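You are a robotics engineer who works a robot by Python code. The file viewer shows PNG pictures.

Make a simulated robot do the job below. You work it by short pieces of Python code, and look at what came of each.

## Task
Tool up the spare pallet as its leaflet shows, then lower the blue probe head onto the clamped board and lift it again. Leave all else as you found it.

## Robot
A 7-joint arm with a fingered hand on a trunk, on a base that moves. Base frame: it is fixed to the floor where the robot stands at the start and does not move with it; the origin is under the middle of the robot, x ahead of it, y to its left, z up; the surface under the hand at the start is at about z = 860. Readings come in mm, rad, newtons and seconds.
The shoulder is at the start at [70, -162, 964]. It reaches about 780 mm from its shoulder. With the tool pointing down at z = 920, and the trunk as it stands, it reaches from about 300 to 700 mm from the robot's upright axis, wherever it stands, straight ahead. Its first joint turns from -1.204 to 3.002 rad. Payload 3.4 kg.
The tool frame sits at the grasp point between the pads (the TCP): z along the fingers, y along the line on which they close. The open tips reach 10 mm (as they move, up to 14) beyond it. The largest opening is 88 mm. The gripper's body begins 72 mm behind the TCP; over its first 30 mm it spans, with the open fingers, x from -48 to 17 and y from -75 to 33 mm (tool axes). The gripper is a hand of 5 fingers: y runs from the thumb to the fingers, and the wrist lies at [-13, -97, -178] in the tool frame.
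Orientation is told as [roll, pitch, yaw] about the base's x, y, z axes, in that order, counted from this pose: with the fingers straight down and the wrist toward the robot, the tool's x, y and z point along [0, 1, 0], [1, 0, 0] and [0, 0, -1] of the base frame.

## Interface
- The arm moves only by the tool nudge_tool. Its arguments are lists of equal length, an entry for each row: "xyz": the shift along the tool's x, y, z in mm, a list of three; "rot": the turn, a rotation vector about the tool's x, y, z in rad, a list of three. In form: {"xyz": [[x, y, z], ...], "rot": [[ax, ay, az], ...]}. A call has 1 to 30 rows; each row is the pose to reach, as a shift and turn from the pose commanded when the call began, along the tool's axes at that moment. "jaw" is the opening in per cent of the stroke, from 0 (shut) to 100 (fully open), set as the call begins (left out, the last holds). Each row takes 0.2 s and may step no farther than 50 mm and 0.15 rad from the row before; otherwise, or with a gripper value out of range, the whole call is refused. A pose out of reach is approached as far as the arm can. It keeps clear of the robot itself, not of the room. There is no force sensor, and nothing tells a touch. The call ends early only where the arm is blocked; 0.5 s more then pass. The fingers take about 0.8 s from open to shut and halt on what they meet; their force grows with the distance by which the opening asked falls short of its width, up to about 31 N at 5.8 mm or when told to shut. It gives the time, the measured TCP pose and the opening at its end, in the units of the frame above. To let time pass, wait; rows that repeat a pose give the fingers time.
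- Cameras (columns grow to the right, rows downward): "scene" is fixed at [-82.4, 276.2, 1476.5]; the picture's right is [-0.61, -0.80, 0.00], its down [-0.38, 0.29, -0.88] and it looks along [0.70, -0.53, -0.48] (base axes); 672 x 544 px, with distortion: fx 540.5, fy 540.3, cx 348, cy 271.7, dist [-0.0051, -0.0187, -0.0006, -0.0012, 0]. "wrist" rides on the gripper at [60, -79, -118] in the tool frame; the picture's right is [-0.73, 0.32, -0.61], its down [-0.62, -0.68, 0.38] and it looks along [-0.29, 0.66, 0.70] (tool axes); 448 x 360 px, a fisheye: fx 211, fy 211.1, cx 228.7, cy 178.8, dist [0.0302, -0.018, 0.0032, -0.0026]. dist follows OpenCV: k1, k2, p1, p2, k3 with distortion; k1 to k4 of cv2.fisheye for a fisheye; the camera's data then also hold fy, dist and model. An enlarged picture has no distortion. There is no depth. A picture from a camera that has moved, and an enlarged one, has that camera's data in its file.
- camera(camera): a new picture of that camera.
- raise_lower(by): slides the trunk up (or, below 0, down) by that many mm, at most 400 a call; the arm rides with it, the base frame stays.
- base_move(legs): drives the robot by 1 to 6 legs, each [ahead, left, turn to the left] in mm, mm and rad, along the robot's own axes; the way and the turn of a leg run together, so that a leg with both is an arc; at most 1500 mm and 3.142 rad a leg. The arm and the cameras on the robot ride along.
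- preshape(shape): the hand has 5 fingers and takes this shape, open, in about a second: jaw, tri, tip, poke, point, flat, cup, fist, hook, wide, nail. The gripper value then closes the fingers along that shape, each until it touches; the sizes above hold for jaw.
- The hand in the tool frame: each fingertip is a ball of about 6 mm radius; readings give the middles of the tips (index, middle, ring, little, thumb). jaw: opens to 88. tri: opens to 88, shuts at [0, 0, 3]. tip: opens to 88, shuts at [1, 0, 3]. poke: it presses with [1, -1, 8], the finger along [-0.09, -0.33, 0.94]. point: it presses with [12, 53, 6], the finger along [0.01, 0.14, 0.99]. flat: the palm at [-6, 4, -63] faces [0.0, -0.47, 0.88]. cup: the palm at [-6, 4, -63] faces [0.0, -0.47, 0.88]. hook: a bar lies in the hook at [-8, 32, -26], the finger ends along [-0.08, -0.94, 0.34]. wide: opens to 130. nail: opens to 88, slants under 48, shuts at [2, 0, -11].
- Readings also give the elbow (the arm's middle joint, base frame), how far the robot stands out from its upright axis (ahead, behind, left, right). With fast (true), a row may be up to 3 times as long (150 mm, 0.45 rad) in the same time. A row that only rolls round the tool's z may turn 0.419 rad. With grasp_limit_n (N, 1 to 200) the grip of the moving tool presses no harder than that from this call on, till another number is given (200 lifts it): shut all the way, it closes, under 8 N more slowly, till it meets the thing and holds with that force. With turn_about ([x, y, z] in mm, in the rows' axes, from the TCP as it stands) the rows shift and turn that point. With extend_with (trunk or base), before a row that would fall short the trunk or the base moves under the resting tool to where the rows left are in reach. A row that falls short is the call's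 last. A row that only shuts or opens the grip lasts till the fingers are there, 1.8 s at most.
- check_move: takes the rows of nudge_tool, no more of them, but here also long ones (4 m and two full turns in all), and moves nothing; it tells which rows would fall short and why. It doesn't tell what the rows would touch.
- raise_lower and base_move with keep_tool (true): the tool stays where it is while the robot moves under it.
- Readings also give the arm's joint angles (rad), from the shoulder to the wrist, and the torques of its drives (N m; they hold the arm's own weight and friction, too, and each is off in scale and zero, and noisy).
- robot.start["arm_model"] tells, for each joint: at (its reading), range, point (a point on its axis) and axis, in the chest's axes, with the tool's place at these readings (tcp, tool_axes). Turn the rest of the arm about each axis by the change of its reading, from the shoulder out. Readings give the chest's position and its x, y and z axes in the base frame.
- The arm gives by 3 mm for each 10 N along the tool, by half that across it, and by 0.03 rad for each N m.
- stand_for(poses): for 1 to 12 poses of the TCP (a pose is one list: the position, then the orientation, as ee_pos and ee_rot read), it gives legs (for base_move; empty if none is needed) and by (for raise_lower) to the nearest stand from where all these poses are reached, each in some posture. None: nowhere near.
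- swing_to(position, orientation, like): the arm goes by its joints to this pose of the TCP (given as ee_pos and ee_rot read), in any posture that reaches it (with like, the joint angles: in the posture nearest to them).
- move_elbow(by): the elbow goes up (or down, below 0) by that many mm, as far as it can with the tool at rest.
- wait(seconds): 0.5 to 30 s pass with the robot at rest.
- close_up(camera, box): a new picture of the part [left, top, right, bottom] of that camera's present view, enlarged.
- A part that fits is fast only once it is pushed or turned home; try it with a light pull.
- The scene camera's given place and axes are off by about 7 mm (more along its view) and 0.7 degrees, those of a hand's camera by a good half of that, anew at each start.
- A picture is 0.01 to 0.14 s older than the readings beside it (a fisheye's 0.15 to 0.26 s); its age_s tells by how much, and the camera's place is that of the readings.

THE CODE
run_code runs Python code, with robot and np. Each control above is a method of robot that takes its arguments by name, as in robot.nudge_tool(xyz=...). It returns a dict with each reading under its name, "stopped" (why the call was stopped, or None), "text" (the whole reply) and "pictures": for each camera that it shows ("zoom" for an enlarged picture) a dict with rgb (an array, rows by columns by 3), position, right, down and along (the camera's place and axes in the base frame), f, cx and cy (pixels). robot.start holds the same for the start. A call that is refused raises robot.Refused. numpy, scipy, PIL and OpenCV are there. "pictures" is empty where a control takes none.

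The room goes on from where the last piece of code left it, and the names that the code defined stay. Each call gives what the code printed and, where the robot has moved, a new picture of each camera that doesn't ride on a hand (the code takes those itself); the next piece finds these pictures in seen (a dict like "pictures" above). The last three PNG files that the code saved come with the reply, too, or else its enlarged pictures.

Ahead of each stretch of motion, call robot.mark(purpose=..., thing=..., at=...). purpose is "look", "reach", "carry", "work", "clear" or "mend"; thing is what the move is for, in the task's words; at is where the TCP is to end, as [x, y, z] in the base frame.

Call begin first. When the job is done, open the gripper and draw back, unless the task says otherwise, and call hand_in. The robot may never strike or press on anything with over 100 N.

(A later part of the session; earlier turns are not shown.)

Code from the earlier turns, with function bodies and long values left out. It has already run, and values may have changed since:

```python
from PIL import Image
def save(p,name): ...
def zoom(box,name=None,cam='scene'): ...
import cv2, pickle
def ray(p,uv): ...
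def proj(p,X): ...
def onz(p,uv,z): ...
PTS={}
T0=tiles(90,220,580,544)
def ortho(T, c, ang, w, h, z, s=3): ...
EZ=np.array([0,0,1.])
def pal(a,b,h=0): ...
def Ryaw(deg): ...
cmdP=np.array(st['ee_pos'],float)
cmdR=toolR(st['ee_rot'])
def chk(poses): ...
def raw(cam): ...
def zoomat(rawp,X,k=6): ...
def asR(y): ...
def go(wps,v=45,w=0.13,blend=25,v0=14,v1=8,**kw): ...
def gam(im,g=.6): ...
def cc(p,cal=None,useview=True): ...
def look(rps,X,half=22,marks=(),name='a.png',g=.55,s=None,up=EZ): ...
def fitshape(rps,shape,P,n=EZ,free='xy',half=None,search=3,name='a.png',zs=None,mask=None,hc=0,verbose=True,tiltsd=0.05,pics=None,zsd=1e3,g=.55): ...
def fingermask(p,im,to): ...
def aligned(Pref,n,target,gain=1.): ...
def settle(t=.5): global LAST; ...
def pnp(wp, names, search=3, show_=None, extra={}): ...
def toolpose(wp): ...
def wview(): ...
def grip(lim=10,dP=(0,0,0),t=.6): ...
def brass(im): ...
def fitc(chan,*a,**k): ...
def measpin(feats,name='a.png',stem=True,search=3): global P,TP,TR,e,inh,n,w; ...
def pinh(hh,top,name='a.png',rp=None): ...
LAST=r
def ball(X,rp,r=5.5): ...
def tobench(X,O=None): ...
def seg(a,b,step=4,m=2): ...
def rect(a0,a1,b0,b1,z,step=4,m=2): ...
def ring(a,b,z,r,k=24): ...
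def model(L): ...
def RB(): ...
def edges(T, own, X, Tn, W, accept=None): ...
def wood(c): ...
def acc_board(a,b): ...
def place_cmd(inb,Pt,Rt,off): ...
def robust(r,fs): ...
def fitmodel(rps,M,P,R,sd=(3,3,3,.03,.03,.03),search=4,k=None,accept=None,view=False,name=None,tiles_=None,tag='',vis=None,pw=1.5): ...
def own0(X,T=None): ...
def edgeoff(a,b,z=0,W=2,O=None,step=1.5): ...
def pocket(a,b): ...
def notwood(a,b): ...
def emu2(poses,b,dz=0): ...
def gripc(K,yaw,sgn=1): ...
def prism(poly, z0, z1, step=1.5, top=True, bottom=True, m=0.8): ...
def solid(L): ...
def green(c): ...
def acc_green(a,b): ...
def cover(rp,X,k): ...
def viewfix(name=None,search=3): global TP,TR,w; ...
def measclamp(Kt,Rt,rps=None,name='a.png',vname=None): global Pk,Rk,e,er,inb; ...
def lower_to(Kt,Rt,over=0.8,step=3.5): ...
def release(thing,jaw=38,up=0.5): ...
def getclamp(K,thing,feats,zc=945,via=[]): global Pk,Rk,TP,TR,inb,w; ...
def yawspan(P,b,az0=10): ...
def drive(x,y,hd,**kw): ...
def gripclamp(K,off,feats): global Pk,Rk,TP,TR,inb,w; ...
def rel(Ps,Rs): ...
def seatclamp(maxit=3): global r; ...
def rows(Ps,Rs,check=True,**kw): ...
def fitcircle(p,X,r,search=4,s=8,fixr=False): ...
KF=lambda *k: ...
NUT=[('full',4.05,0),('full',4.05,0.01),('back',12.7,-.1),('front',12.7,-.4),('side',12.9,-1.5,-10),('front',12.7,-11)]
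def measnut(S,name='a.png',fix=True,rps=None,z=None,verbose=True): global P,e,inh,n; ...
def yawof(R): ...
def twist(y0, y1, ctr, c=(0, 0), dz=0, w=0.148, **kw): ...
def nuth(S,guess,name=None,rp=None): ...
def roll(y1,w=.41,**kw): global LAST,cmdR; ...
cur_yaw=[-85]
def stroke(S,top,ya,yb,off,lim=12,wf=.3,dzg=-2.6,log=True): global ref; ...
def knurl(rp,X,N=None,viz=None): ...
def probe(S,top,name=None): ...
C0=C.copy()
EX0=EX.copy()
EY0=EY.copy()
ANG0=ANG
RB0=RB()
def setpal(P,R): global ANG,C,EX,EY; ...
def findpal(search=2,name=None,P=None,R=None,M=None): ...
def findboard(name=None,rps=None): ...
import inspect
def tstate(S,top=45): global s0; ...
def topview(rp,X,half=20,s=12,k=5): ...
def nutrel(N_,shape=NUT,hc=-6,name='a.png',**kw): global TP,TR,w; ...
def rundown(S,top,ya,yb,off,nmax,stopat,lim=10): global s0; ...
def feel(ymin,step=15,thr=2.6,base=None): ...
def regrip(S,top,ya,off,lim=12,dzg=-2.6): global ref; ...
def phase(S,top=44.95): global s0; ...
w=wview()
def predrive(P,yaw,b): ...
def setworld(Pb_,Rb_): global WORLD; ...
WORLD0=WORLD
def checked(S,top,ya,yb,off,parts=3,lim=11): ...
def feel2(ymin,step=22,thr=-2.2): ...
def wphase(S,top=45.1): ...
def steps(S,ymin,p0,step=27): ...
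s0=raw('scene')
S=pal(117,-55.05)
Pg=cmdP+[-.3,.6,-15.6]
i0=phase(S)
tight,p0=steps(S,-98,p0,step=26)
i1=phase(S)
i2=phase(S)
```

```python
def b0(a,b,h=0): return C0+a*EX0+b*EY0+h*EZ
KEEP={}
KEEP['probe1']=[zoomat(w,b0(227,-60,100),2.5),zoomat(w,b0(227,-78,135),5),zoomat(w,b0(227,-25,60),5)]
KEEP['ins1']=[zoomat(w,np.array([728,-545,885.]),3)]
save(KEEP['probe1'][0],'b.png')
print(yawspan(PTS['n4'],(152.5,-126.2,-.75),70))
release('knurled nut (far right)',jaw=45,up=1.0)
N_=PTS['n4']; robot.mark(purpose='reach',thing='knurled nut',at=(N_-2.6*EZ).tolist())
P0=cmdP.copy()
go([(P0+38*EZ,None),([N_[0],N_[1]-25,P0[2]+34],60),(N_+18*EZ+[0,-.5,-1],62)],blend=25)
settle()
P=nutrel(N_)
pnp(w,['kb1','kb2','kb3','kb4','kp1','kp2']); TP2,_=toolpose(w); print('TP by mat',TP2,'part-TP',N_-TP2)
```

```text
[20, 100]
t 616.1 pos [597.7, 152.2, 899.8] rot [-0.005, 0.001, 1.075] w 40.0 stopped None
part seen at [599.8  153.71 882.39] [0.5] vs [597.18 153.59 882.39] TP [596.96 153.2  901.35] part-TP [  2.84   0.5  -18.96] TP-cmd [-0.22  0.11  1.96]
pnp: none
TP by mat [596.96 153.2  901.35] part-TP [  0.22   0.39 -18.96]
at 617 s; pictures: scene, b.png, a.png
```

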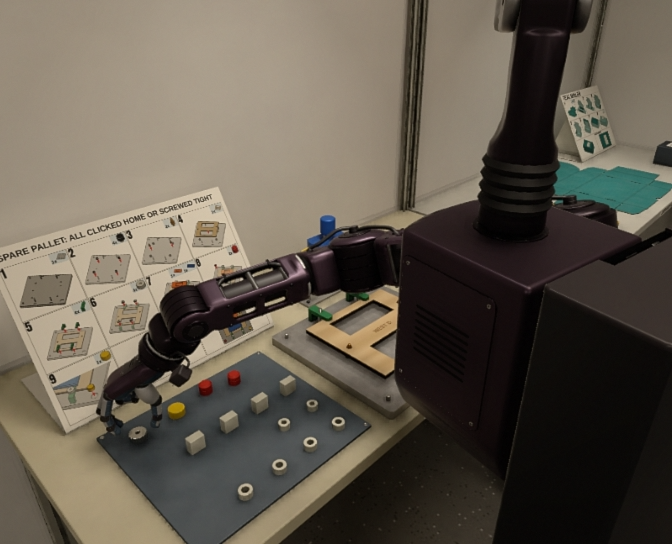

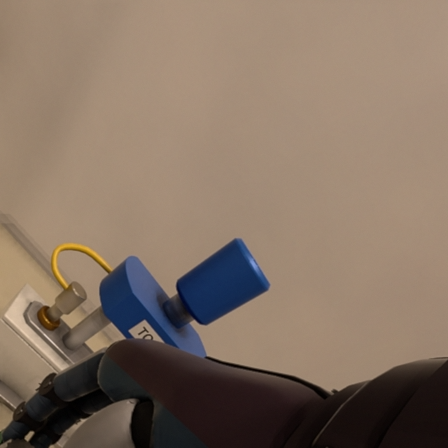

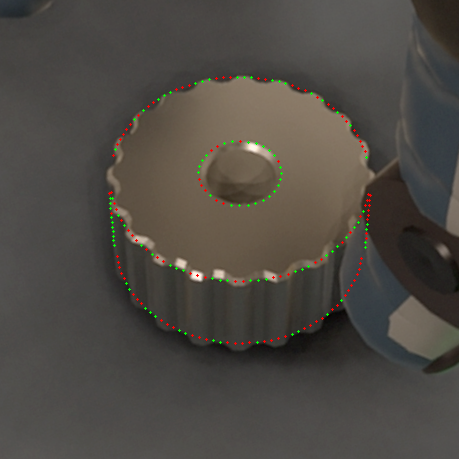

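```python
print(LAST['elbow'])
P1=cmdP+[2.1,.2,0]
rows([P1-z*EZ for z in (7,14,18.5,20.8)],[cmdR]*4,check=False)
grip(11,t=.5)
w=wview(); TP,TR=toolpose(w); s0=raw('scene')
P,n=fitshape([w],NUT,N_+[2,0,0],EZ,free='xy',hc=-6,search=3,mask=fingermask,name='a.png',g=.7); inh=(TR.T@(P-TP),TR.T@n); print(P-N_,inh,TP,LAST['ee_pos'])
look([s0,w],N_-5*EZ,30,[],'b.png');
```

```text
[495.3, -190.1, 1112.2]
grip 19.3 [[7.3, 13.8, 2.3], [-6.9, 13.7, 3.5], [-21.3, -5.8, -50.8], [-30.2, -7.0, -55.4], [-0.4, -17.3, 2.3]]
[ 2.47 -0.58 -0.  ] (array([ 0.32, -0.39, -2.35]), array([-0.,  0., -1.])) [600.12 153.21 880.04] [599.2, 154.5, 878.5]
at 620 s; pictures: scene, a.png, b.png
```

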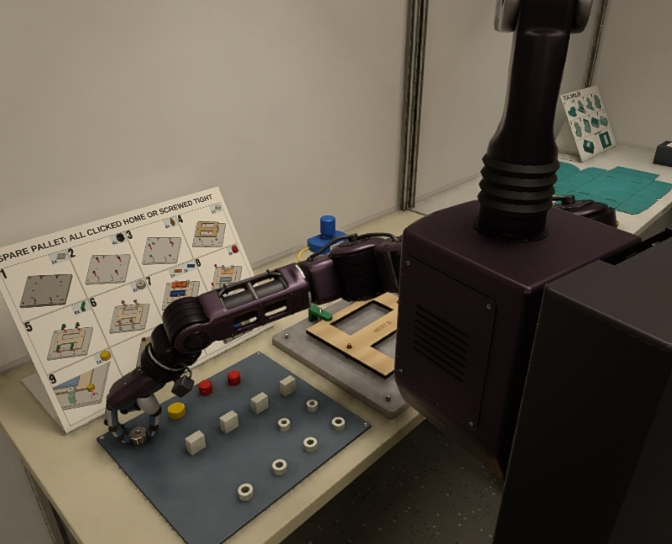

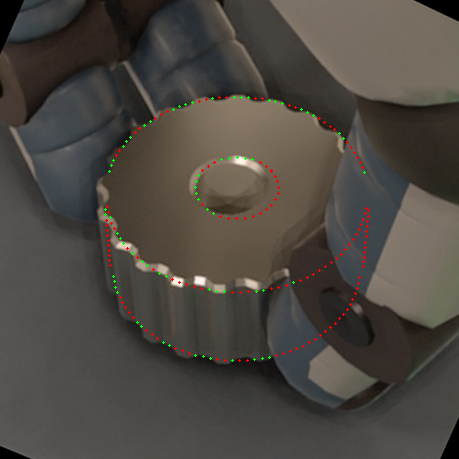

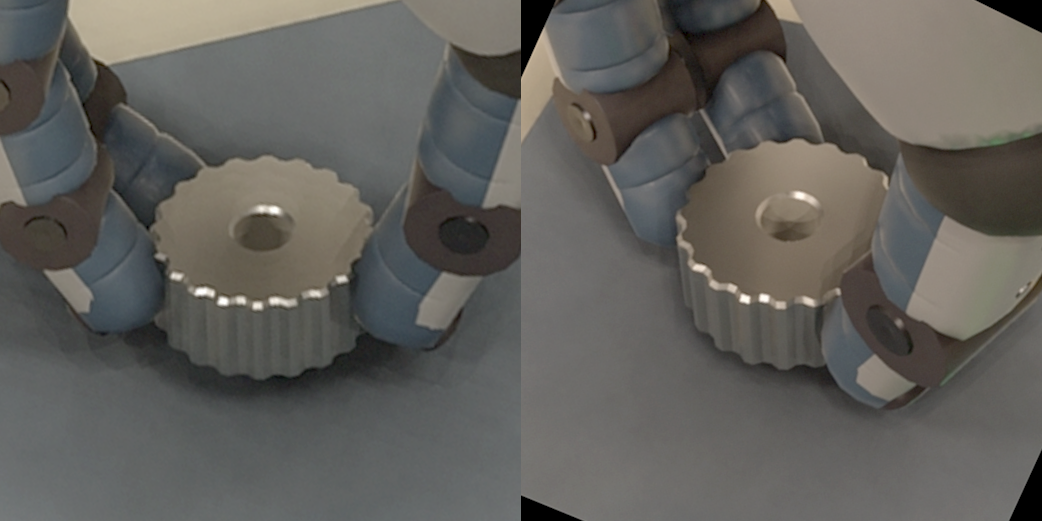

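```python
S=pal(117,55.05); yw=45
Pt=S+57*EZ-Ryaw(yw)@inh[0]+[-.6,0,-1]
robot.mark(purpose='carry',thing='knurled nut',at=(Pt-8*EZ).tolist())
P0=cmdP.copy()
go([([P0[0],P0[1],955],None),([Pt[0],Pt[1],960],yw),(Pt,yw)],blend=30); settle()
s0=raw('scene'); findpal(2); S=pal(117,55.05); WORLD=WORLD0; measnut(S)
```

```text
t 622.9 pos [685.6, -244.1, 931.3] rot [-0.001, 0.001, 0.79] w 19.4 stopped None
pallet inliers [169] of [434] x [-0.01  0.01 -0.  ] [ 0.   -0.   -0.06]
pallet moved 0.01 mm -0.00 deg; from start a -6.5 b 6.2 turn -0.23
view inliers [181] of [339] x [ 1.67 -0.11  0.35] [ 0.1  -1.84  1.44]
n [0.03 0.02 1.  ] [0.34, 0.47] in hand [ 0.84 -0.06 -2.49] bottom-tip [-2.49 -1.1   3.25] top [-2.05 -0.84 56.44] TP-cmd [-1.32 -1.44  0.3 ]
at 623 s; pictures: scene, a.png
```

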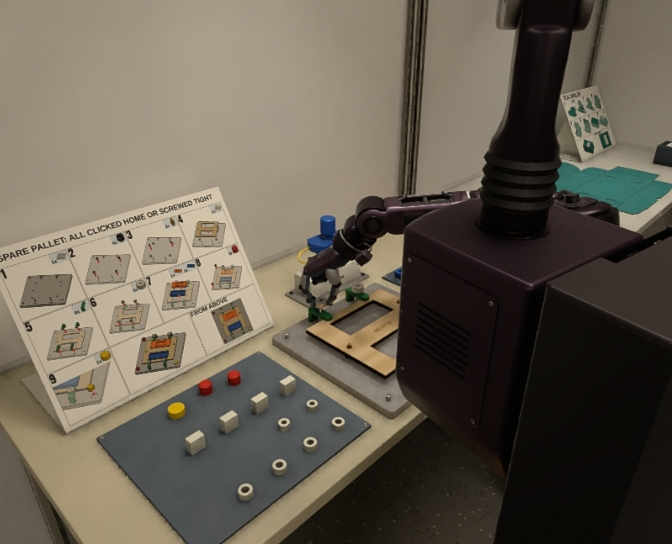

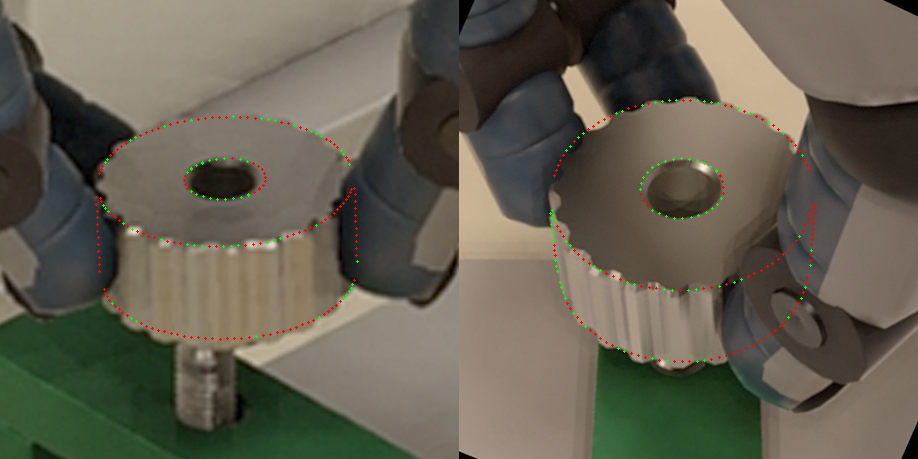

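```python
Pn,Rn=aligned(P-15*n,n,S+40.4*EZ,gain=.5); print(Pn-cmdP)
rows([Pn+.5*EZ,Pn],[Rn]*2,check=False); settle()
s0=raw('scene'); measnut(S)
```

```text
[ 2.31  0.99 -1.04]
view inliers [135] of [322] x [0.03 0.75 0.41] [ 0.92 -1.26  0.27]
n [0.02 0.01 1.  ] [0.35, 0.48] in hand [ 0.79  0.1  -2.25] bottom-tip [0.68 1.26 2.74] top [ 0.96  1.44 55.94] TP-cmd [-0.73 -0.22  1.07]
at 625 s; pictures: scene, a.png
```

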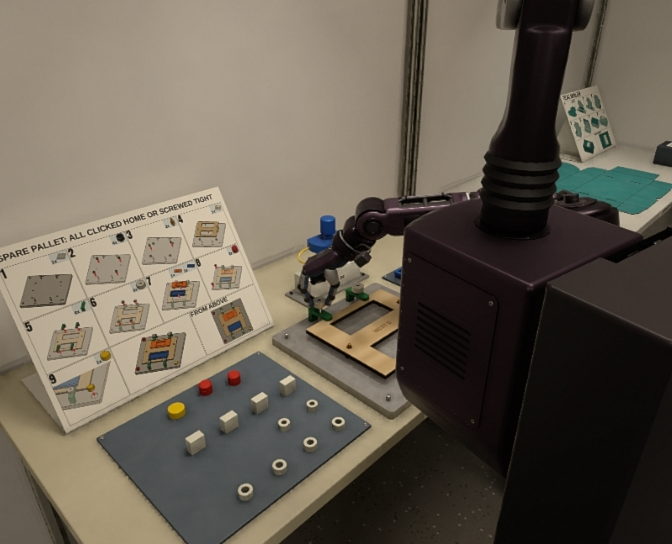

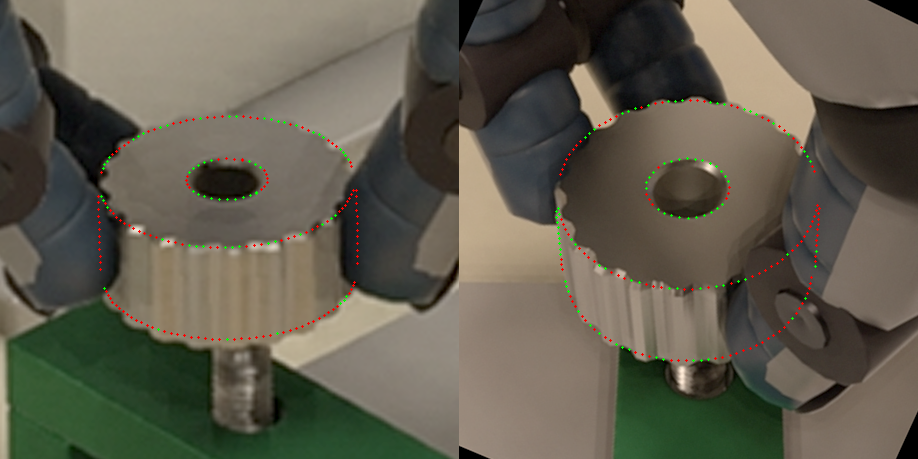

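```python
Pn=cmdP+[-.45,-.85,0]
rows([Pn-z*EZ for z in(.8,2.5,4.5,6.5,7.7)],[cmdR]*5,check=False); settle()
s0=raw('scene'); measnut(S); print(LAST['fingertips'],LAST['width'])
print(chk([(cmdP,y) for y in np.arange(45,-106,-10)])['text'][:120]); print(chk([(cmdP,y) for y in np.arange(45,136,10)])['text'][:120])
```

```text
view inliers [174] of [316] x [-0.75 -0.23  0.28] [ 1.02 -1.01 -0.39]
n [ 0.05 -0.01  1.  ] [0.34, 0.51] in hand [ 0.48 -0.37 -2.3 ] bottom-tip [-0.78  0.25 -4.  ] top [-0.08  0.12 49.18] TP-cmd [-1.21 -0.14  1.98]
[[6.8, 13.3, 3.3], [-6.9, 13.7, 3.5], [-21.4, -2.4, -55.2], [-30.0, -4.1, -59.8], [-0.3, -17.9, 1.3]] 19.2
every row is in reach
fingertips at the last pose, as now bent (base frame): [[692.0, -258.0, 920.0], [679.0, -254.0, 92
every row is in reach
fingertips at the last pose, as now bent (base frame): [[674.0, -237.0, 920.0], [684.0, -228.0, 92
at 626 s; pictures: scene, a.png
```

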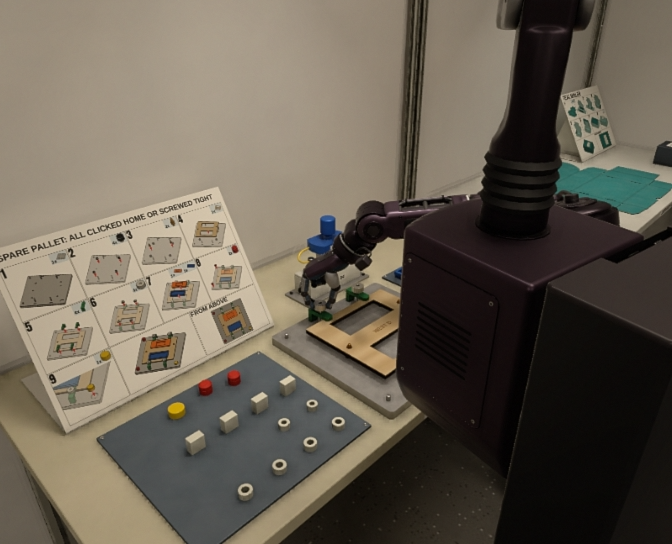

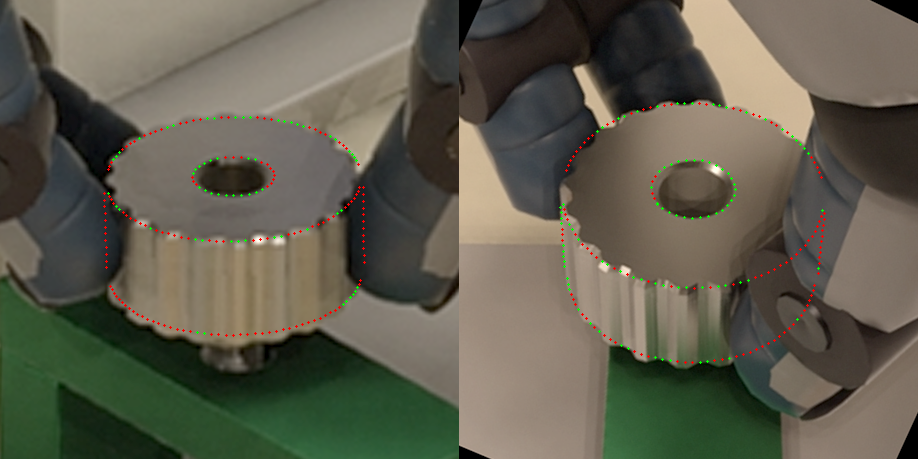

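```python
robot.mark(purpose='work',thing='knurled nut (far left)',at=(S+42.5*EZ).tolist())
ctr=np.array([S[0]+.5,S[1],cmdP[2]])
r=twist(45,12,ctr,c=(.2,-.2),dz=0,w=.12); cur_yaw[0]=12
rows([np.r_[ctr[:2],cmdP[2]]],[Ryaw(6)],check=False); cur_yaw[0]=6
r=roll(-95,.3); settle(); s0=raw('scene')
print(LAST['width'],LAST['fingertips'],np.array(LAST['ee_pos'])-cmdP)
viewfix(); h=nuth(S,48.5,None); print(TP-S,TP-cmdP,h,nuth(S,48.5,None,w))
assert 48.2<h[0]<48.9 and LAST['width']>16
OFF4=np.array([.5,0,-.9])
top=rundown(S,h[0],122,-95,OFF4,5,45.2,lim=11)
findpal(2); viewfix(); print(TP-S,nuth(S,top,None,w)); look([s0,w],S+42*EZ,30,[],'a.png');
```

```text
18.7 [[8.2, 13.6, 3.1], [-8.2, 14.4, 3.9], [-21.4, -2.4, -55.2], [-30.0, -4.1, -59.8], [-1.8, -17.7, 1.7]] [-0.34 -1.2   0.43]
view inliers [318] of [828] x [0.66 0.35 0.15] [ 0.79 -1.13  0.04]
[-0.27 -0.33 47.16] [-0.77 -0.33  2.25] (48.58, array([-0.06, -0.08]), [0.48]) (49.21, array([-0.02,  0.02]), [0.55])
stroke 9.1s w 20.8 19.4 err [-0.54 -1.6   0.83] [-0.64 -0.3  -0.47] yaw lag 0.1 [7.1, 15.7, 3.3] [-6.9, 14.2, 4.3] [-1.1, -17.6, 1.6]
stroke 9.7s w 20.8 19.3 err [0.06 1.1  0.95] [-1.14 -1.3   1.05] yaw lag 0.1 [6.3, 14.6, 3.0] [-6.5, 14.2, 3.8] [-1.5, -16.9, 1.3]
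stroke 10.3s w 19.6 17.2 err [1.16 1.7  1.74] [-0.54 -1.    1.34] yaw lag 0.0 [7.5, 13.0, 3.2] [-8.1, 12.9, 3.0] [-2.6, -17.9, 1.9]
stroke 10.4s w 20.7 18.7 err [-0.04 -0.2   1.52] [-0.64 -1.    1.22] yaw lag 0.1 [6.6, 14.5, 3.3] [-7.4, 14.7, 2.9] [-1.1, -17.5, 1.9]
stroke 10.6s w 20.4 19.9 err [ 1.06 -0.2   0.81] [-2.24 -0.2   0.61] yaw lag 0.1 [7.8, 15.5, 3.1] [-7.6, 14.3, 3.5] [-1.0, -16.3, 2.1]
expected 45.656527777777775 seen (45.77, array([-0.04, -0.06]), [0.48])
pallet inliers [152] of [434] x [0.02 0.01 0.  ] [ 0.   -0.   -0.06]
pallet moved 0.02 mm -0.00 deg; from start a -6.5 b 6.2 turn -0.23
view inliers [308] of [828] x [ 0.2  -0.67 -0.28] [ 0.9  -0.63  0.12]
[-0.88  0.11 44.48] (46.55, array([ 0.12, -0.1 ]), [0.52])
at 681 s; pictures: scene, b.png, a.png
```

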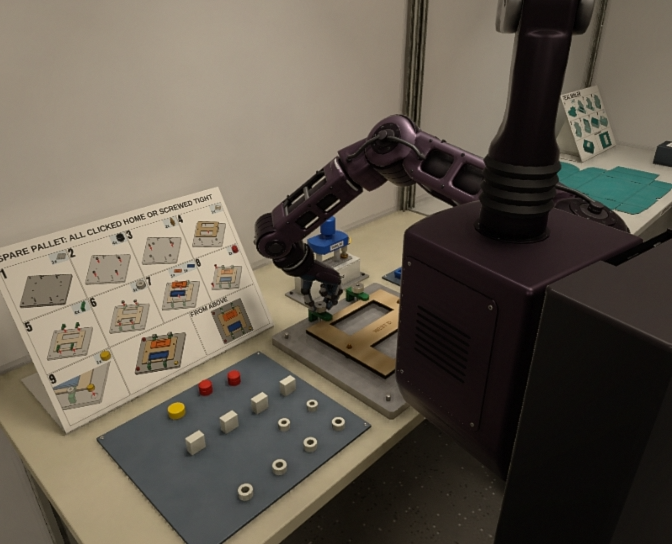

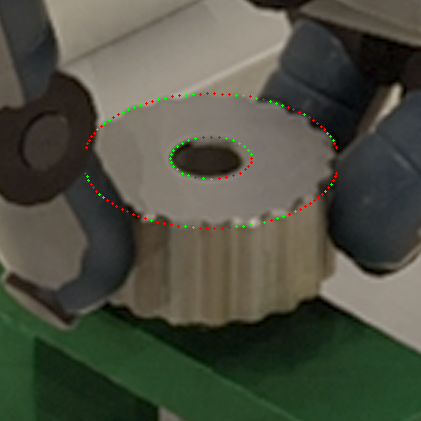

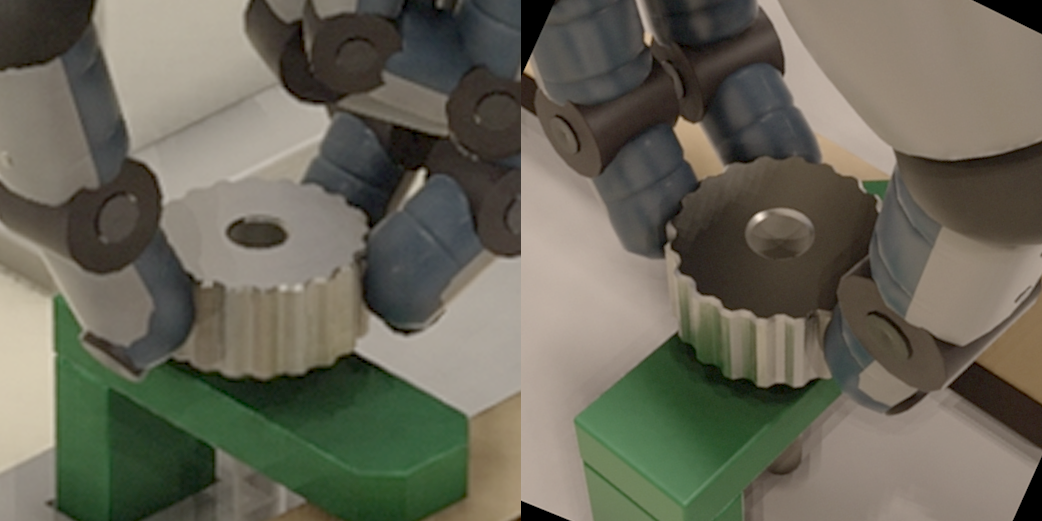

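```python
OFF4=np.array([.7,0.2,-1.3])
ok=checked(S,45.5,122,-95,OFF4,parts=2,lim=12)
settle(); s0=raw('scene'); print(nuth(S,45.2,None))
if ok:
    regrip(S,45,80,OFF4,14); r=roll(45,.3); settle(); p0=wphase(S)
    tight,p0=steps(S,-98,p0,step=26)
i1=phase(S); print(tight,nuth(S,45,'b.png')); look([s0,w],S+42*EZ,30,[],'a.png'); findpal(2);findboard();
```

```text
regrip 21.2 [-0.74  0.4   1.95] [[6.5, 15.8, 2.7], [-6.7, 15.2, 3.0], [-0.2, -17.0, 1.4]]
  yaw 14 w 18.8 [6.8, 14.3, 2.4] [-7.7, 13.3, 3.1] [-0.9, -17.0, 2.4] err [ 0.06 -0.6   0.45]
  yaw -95 w 19.1 [7.6, 16.0, 2.9] [-7.2, 14.3, 2.9] [-0.9, -17.0, 2.4] err [-2.54 -0.4  -0.05]
(45.12, array([-0.04, -0.06]), [0.48])
regrip 20.1 [0.26 1.1  0.45] [[7.8, 15.7, 3.9], [-8.2, 15.1, 3.0], [0.0, -15.3, 1.9]]
view inliers [141] of [321] x [ 0.18  0.42 -0.28] [ 0.51 -1.18 -0.17]
  yaw 45 phase (-3.7, 0.119) h 45.22 TP-S [ 0.48 -1.31 42.38] w 18.2 [[8.6, 14.9, 2.0], [-7.3, 14.5, 3.0], [-0.7, -16.1, 2.2]]
view inliers [196] of [349] x [-0.07 -0.55  0.14] [ 1.33 -0.43  1.62]
  yaw 19 phase (4.9, 0.143) h 45.33 TP-S [ 0.34 -1.95 42.31] w 18.5 [[6.9, 15.7, 3.1], [-7.5, 12.4, 2.8], [-0.7, -16.1, 2.2]]
view inliers [227] of [402] x [-0.31 -0.19  1.01] [ 2.1  -0.37  1.15]
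  yaw -7 phase (0.0, 0.159) h 45.13 TP-S [-0.21 -1.63 42.39] w 18.3 [[6.9, 15.7, 3.1], [-7.5, 12.4, 2.8], [-2.1, -17.3, 1.8]]
view inliers [311] of [533] x [0.19 0.42 0.49] [ 0.46 -0.93  1.35]
  yaw -33 phase (5.0, 0.174) h 45.38 TP-S [-0.29 -0.2  42.87] w 18.0 [[7.1, 14.2, 3.6], [-7.8, 14.8, 3.3], [-2.1, -17.3, 1.8]]
view inliers [268] of [681] x [-0.41  0.4   0.34] [ 0.51 -2.62  2.45]
  yaw -59 phase (-7.8, 0.113) h 45.76 TP-S [ 0.72  0.58 42.85] w 17.9 [[8.4, 14.3, 3.1], [-7.5, 14.8, 2.8], [1.3, -17.2, 1.5]]
view inliers [264] of [793] x [ 0.24 -0.26  0.04] [-0.12 -0.72  1.83]
  yaw -85 phase (-8.9, 0.105) h 45.62 TP-S [ 5.39 -0.22 42.49] w 17.2 [[6.4, 11.4, 1.4], [-7.8, 16.3, 3.1], [7.0, -12.0, 1.4]]
stop; knurl change -1.1000000000000005
cmd -85 knurl (-5.0, 0.098) w 17.2 [[6.4, 11.4, 1.4], [-7.8, 16.3, 3.1], [7.0, -12.0, 1.4]] err [ 4.86 -0.7  -0.65] tq [11.38, 0.42, 3.04, 0.05, 1.49, -1.43, -0.2]
True (44.85, array([-0.04, -0.07]), [0.47])
pallet inliers [160] of [434] x [ 0.03  0.01 -0.  ] [ 0. -0. -0.]
pallet moved 0.03 mm -0.00 deg; from start a -6.5 b 6.2 turn -0.23
board inliers [227] of [442] x [ 0.05  0.08 -0.12] [-1.41  0.45 -0.11]
board [ 0.06  0.07 20.88] [-0.08  0.04 -0.01] over buttons FL FR NL NR [20.72, 20.95, 20.82, 21.05]
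at 707 s; pictures: scene, b.png, a.png
```

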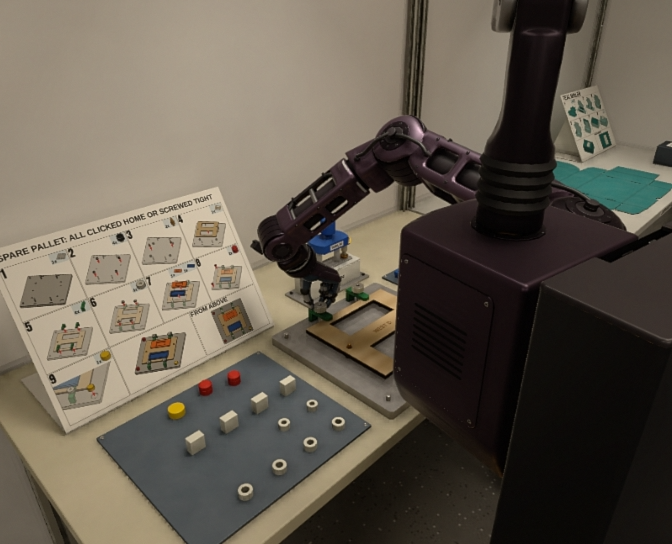

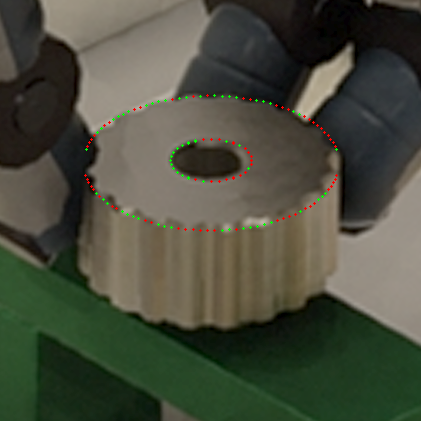

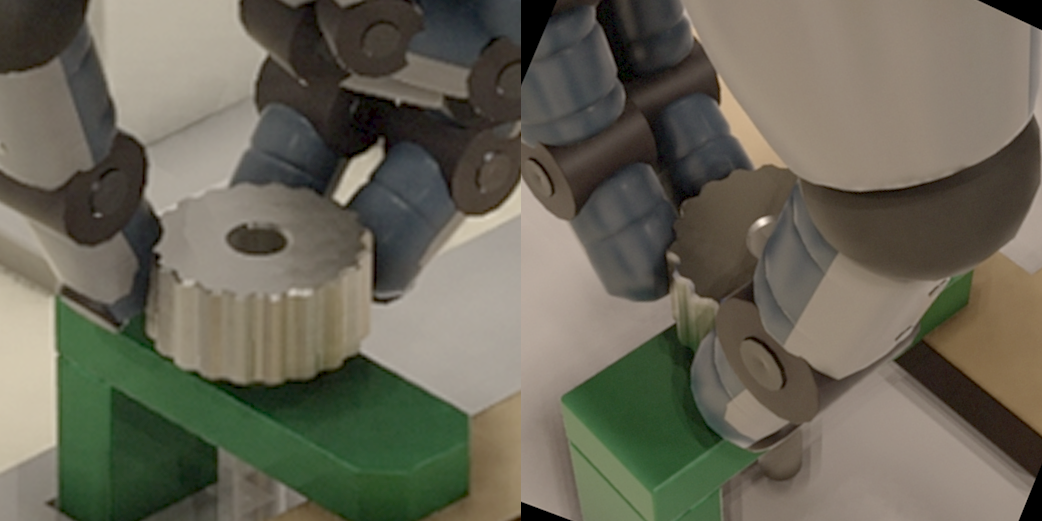

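```python
regrip(S,44.9,40,OFF4+[0,1,0],13); settle(); i0=phase(S); p0=wphase(S)
roll(16,.25); settle(); i1=phase(S); p1=wphase(S)
Image.fromarray(np.hstack([i0,i1])).save('b.png')
```

```text
regrip 20.8 [-1.44  1.   -0.25] [[6.8, 14.2, 3.8], [-6.2, 15.8, 4.0], [0.8, -19.6, 2.0]]
cmd 40 knurl (-5.5, 0.113) w 19.6 [[7.2, 13.8, 3.3], [-6.4, 13.5, 2.5], [-0.1, -18.6, 2.2]] err [-1.04  0.1   1.35] tq [12.2, -0.79, 4.59, -2.4, -0.16, 0.34, 0.03]
view inliers [192] of [318] x [ 0.39 -0.17  0.07] [ 0.89 -0.85  0.64]
  yaw 40 phase (-8.5, 0.118) h 44.96 TP-S [ 0.19  0.68 42.43] w 19.6 [[7.2, 13.8, 3.3], [-6.4, 13.5, 2.5], [-0.1, -18.6, 2.2]]
cmd 16 knurl (-5.6, 0.106) w 17.6 [[7.8, 13.0, 3.2], [-8.0, 13.0, 3.0], [-2.9, -18.0, 1.3]] err [ 1.36 -0.2  -0.15] tq [12.15, -0.4, 5.26, -1.47, -0.21, 0.33, 0.08]
view inliers [207] of [352] x [-0.16 -0.67  0.84] [ 1.43 -0.54 -0.53]
  yaw 16 phase (-8.3, 0.143) h 45.04 TP-S [ 0.88  0.24 42.56] w 17.6 [[7.8, 13.0, 3.2], [-8.0, 13.0, 3.0], [-2.9, -18.0, 1.3]]
at 714 s; pictures: scene, b.png
```

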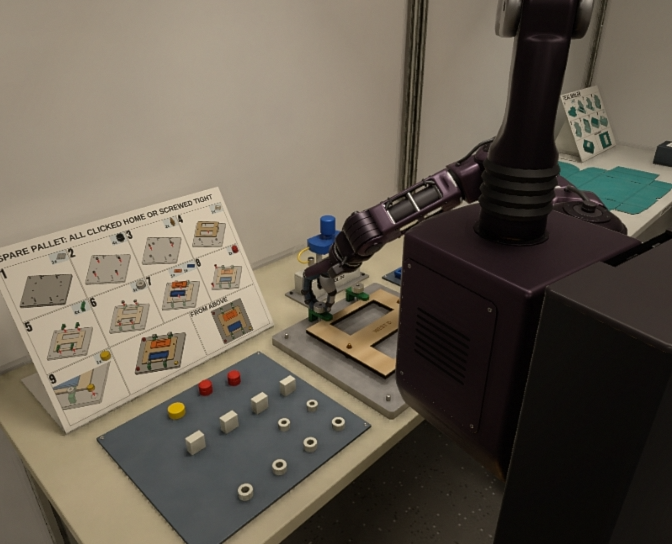

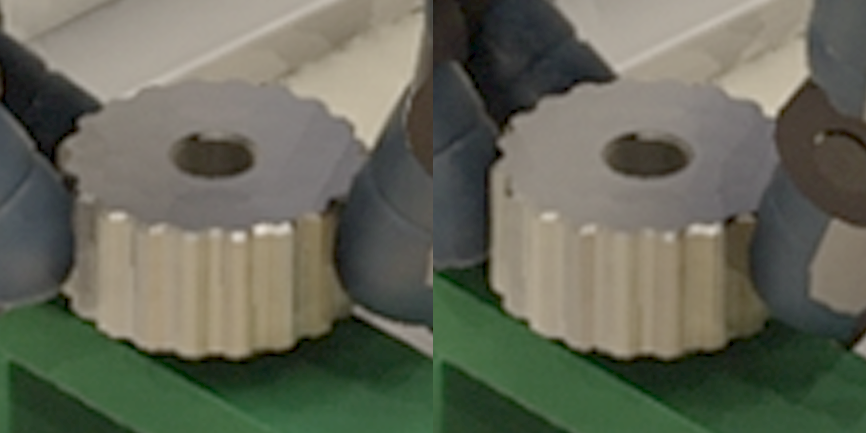

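```python
roll(5,.2,grasp_limit_n=20); settle(); i2=phase(S); wphase(S); Image.fromarray(np.hstack([i1,i2])).save('b.png'); findpal(2)
KEEP['probe2']=[zoomat(w,b0(227,-70,90),3),zoomat(w,b0(227,-78,135),6),zoomat(w,b0(227,-25,60),6)]
save(KEEP['probe2'][0],'c.png')
```

```text
cmd 5 knurl (7.5, 0.085) w 16.0 [[7.8, 13.0, 3.2], [-7.7, 12.3, 3.2], [-3.7, -17.4, 2.0]] err [ 0.66 -1.8  -0.25] tq [12.15, -0.43, 5.79, -0.87, -0.31, 0.55, 0.22]
view inliers [256] of [386] x [ 0.54  0.22 -0.27] [ 2.66 -0.4  -0.47]
  yaw 5 phase (6.4, 0.122) h 44.97 TP-S [ 0.94 -0.53 42.55] w 16.0 [[7.8, 13.0, 3.2], [-7.7, 12.3, 3.2], [-3.7, -17.4, 2.0]]
pallet inliers [164] of [434] x [-0.01 -0.    0.  ] [ 0. -0. -0.]
pallet moved 0.01 mm -0.00 deg; from start a -6.5 b 6.2 turn -0.23
at 715 s; pictures: scene, b.png, c.png
```

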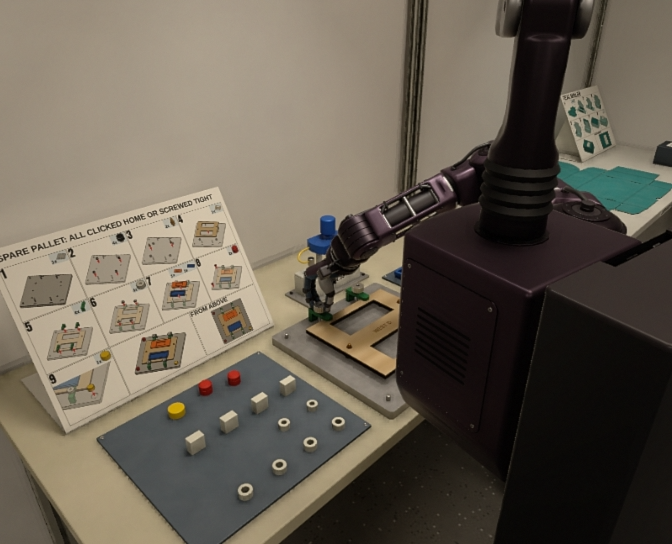

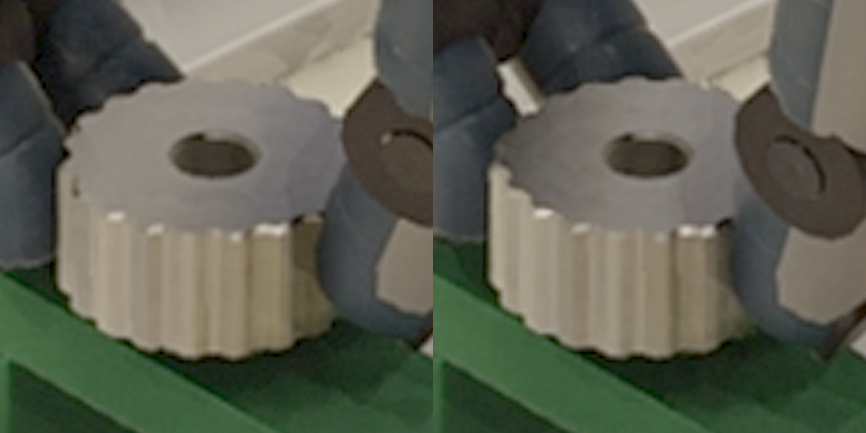

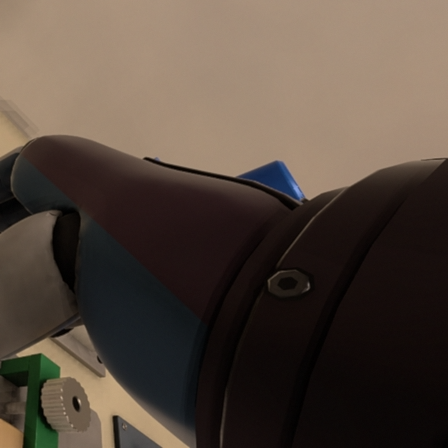

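```python
regrip(S,44.9,40,OFF4+[-.5,.6,-1.0],28); settle(); i0=phase(S); p0=wphase(S)
roll(24,.15); settle(); i1=phase(S); p1=wphase(S)
Image.fromarray(np.hstack([i0,i1])).save('b.png'); look([s0,w],S+42*EZ,30,[],'a.png');
```

```text
regrip 19.6 [ 1.26 -1.1   0.55] [[8.4, 13.4, 2.6], [-8.0, 12.4, 3.2], [-0.4, -18.7, 2.6]]
cmd 40 knurl (-8.2, 0.104) w 16.0 [[9.1, 13.9, 2.5], [-8.0, 12.4, 3.2], [-0.5, -16.6, 1.8]] err [ 1.26  0.   -0.25] tq [11.94, -1.2, 5.36, -2.02, -0.14, 0.64, 0.05]
view inliers [194] of [316] x [-0.04 -0.79  0.16] [ 1.34 -0.75  0.57]
  yaw 40 phase (7.6, 0.165) h 44.96 TP-S [ 0.98 -0.49 40.75] w 16.0 [[9.1, 13.9, 2.5], [-8.0, 12.4, 3.2], [-0.5, -16.6, 1.8]]
cmd 24 knurl (-6.9, 0.106) w 11.9 [[10.9, 12.0, 2.1], [-9.6, 10.5, 1.7], [-2.5, -15.7, 1.9]] err [ 1.46 -2.2  -0.45] tq [12.17, -1.76, 5.87, -0.65, -0.05, 0.92, 0.14]
view inliers [216] of [340] x [-1.07  0.51  0.12] [ 0.38 -0.46  0.88]
  yaw 24 phase (7.2, 0.124) h 44.87 TP-S [ 0.57 -2.12 40.96] w 11.9 [[10.9, 12.0, 2.1], [-9.6, 10.5, 1.7], [-2.5, -15.7, 1.9]]
at 721 s; pictures: scene, b.png, a.png
```

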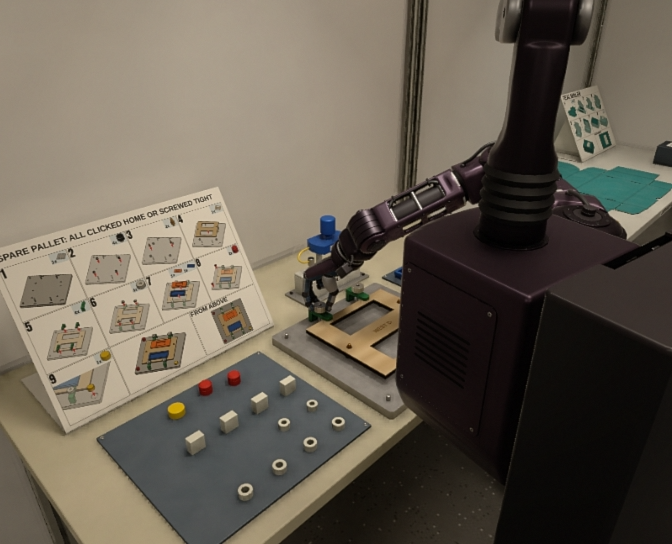

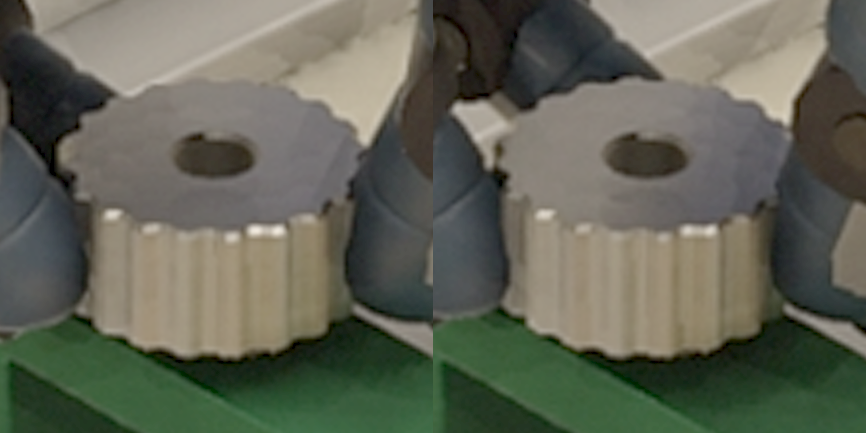

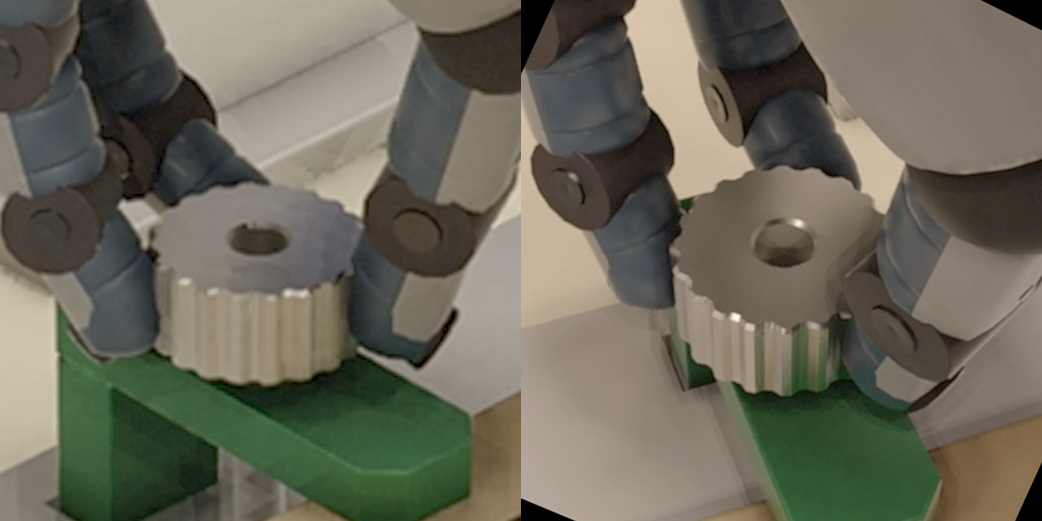

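```python
print(len(T0),type(T0[0]),T0[0].keys())
def best(T,X):
    m=[];
    for p in T:
        u,v=proj(cc(p),X)[0];H,W=p['rgb'].shape[:2]; m.append(min(u,v,W-u,H-v))
    return T[int(np.argmax(m))]
a=best(T0,np.array([728,-545,880.]));b=best(T0,np.array([753,-690,880.]))
Image.fromarray(np.hstack([gam(a['rgb'],.7),gam(b['rgb'],.7)])).save('a.png')
save(KEEP['ins1'][0],'b.png')
z1=zoom([158,262,204,318]);z2=zoom([130,326,192,380]);z3=zoom([208,292,260,350])
Image.fromarray(np.hstack([cv2.resize(z['rgb'],(int(z['rgb'].shape[1]*560/z['rgb'].shape[0]),560)) for z in(z1,z2,z3)])).save('c.png')
```

```text
25 <class 'dict'> dict_keys(['position', 'right', 'down', 'along', 'f', 'cx', 'cy', 'age_s', 'rgb', 'f32'])
at 721 s; pictures: a.png, b.png
```

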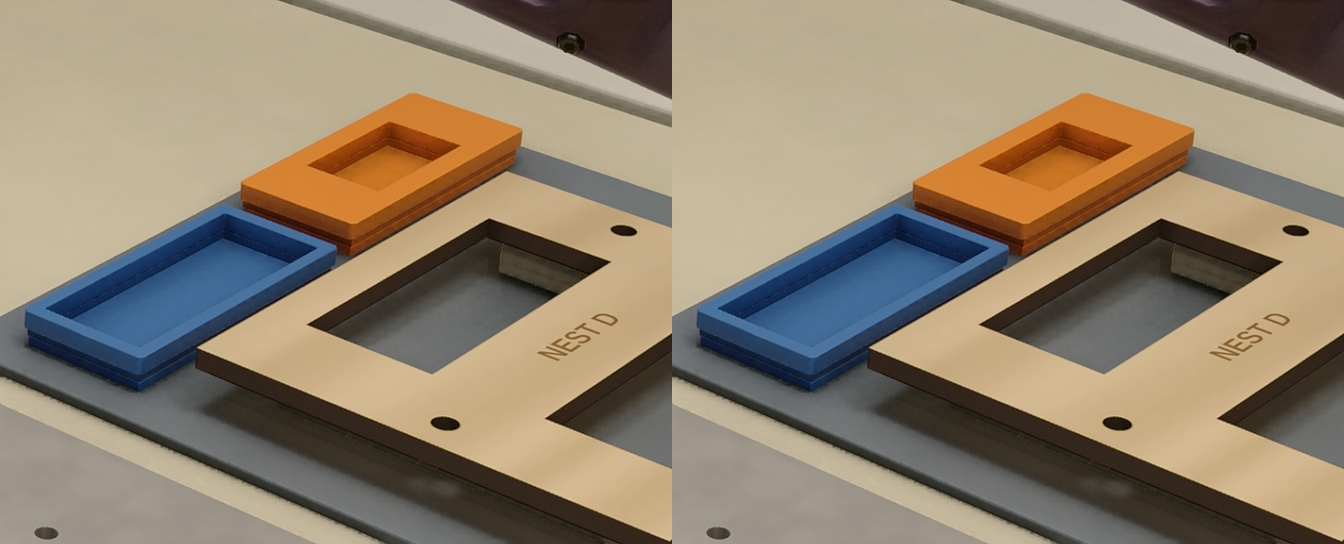

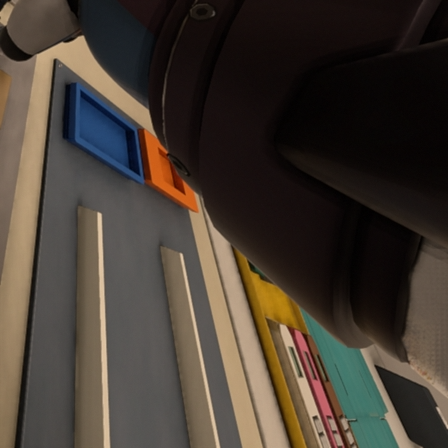

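```python
for z,nm in((z1,'d.png'),(z3,'e.png')): save(z,nm)
TI=best(T0,np.array([728,-545,880.]))
Image.fromarray(np.hstack([gam(ortho([TI],(740,-617),ANG0,330,110,z,s=3),.7).transpose(1,0,2)[:,::-1] for z in(885.4,887.4,889.4)])).save('f.png')
```

```text
at 721 s; pictures: d.png, e.png, f.png
```

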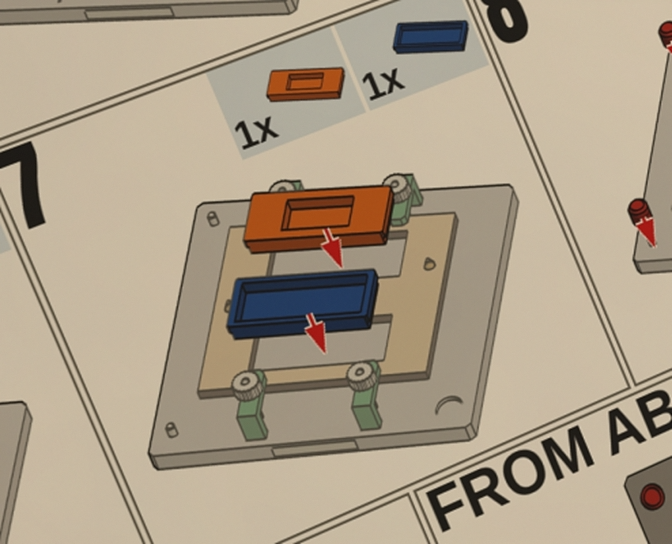

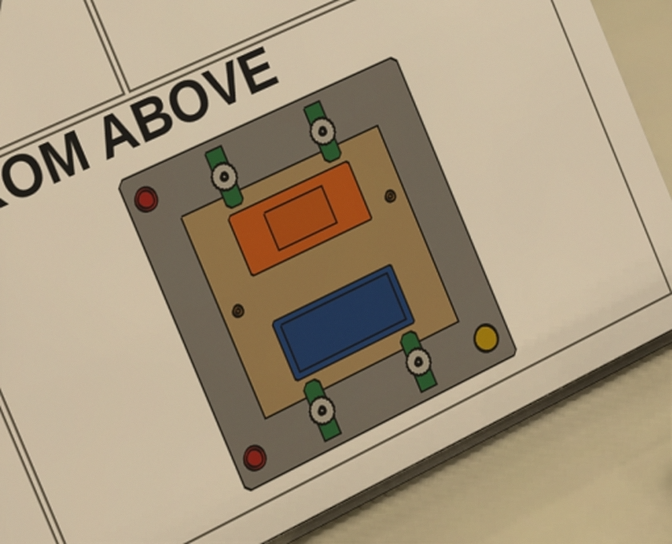

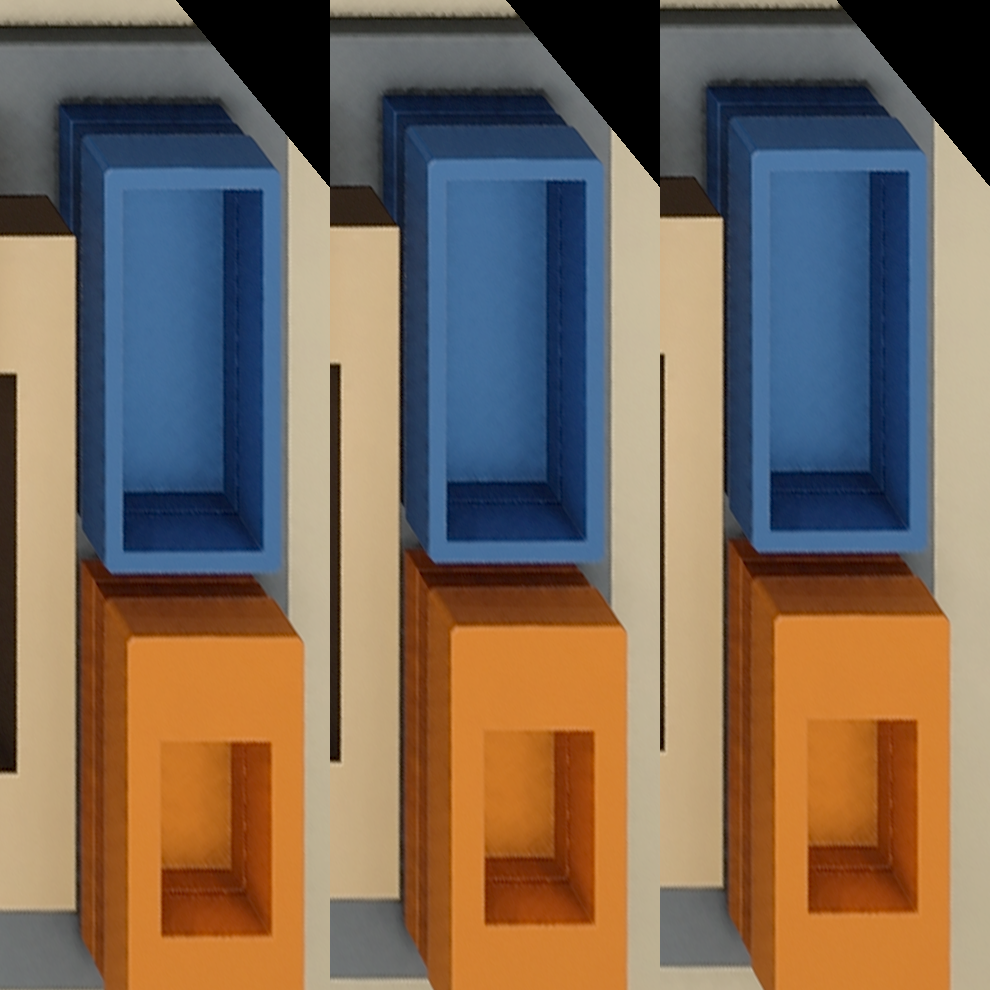

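```python
im=gam(cv2.resize(TI['rgb'][190:410,10:350],None,fx=4,fy=4,interpolation=cv2.INTER_CUBIC),.55)
Image.fromarray(im).save('a.png')
```

```text
at 721 s; pictures: a.png
```

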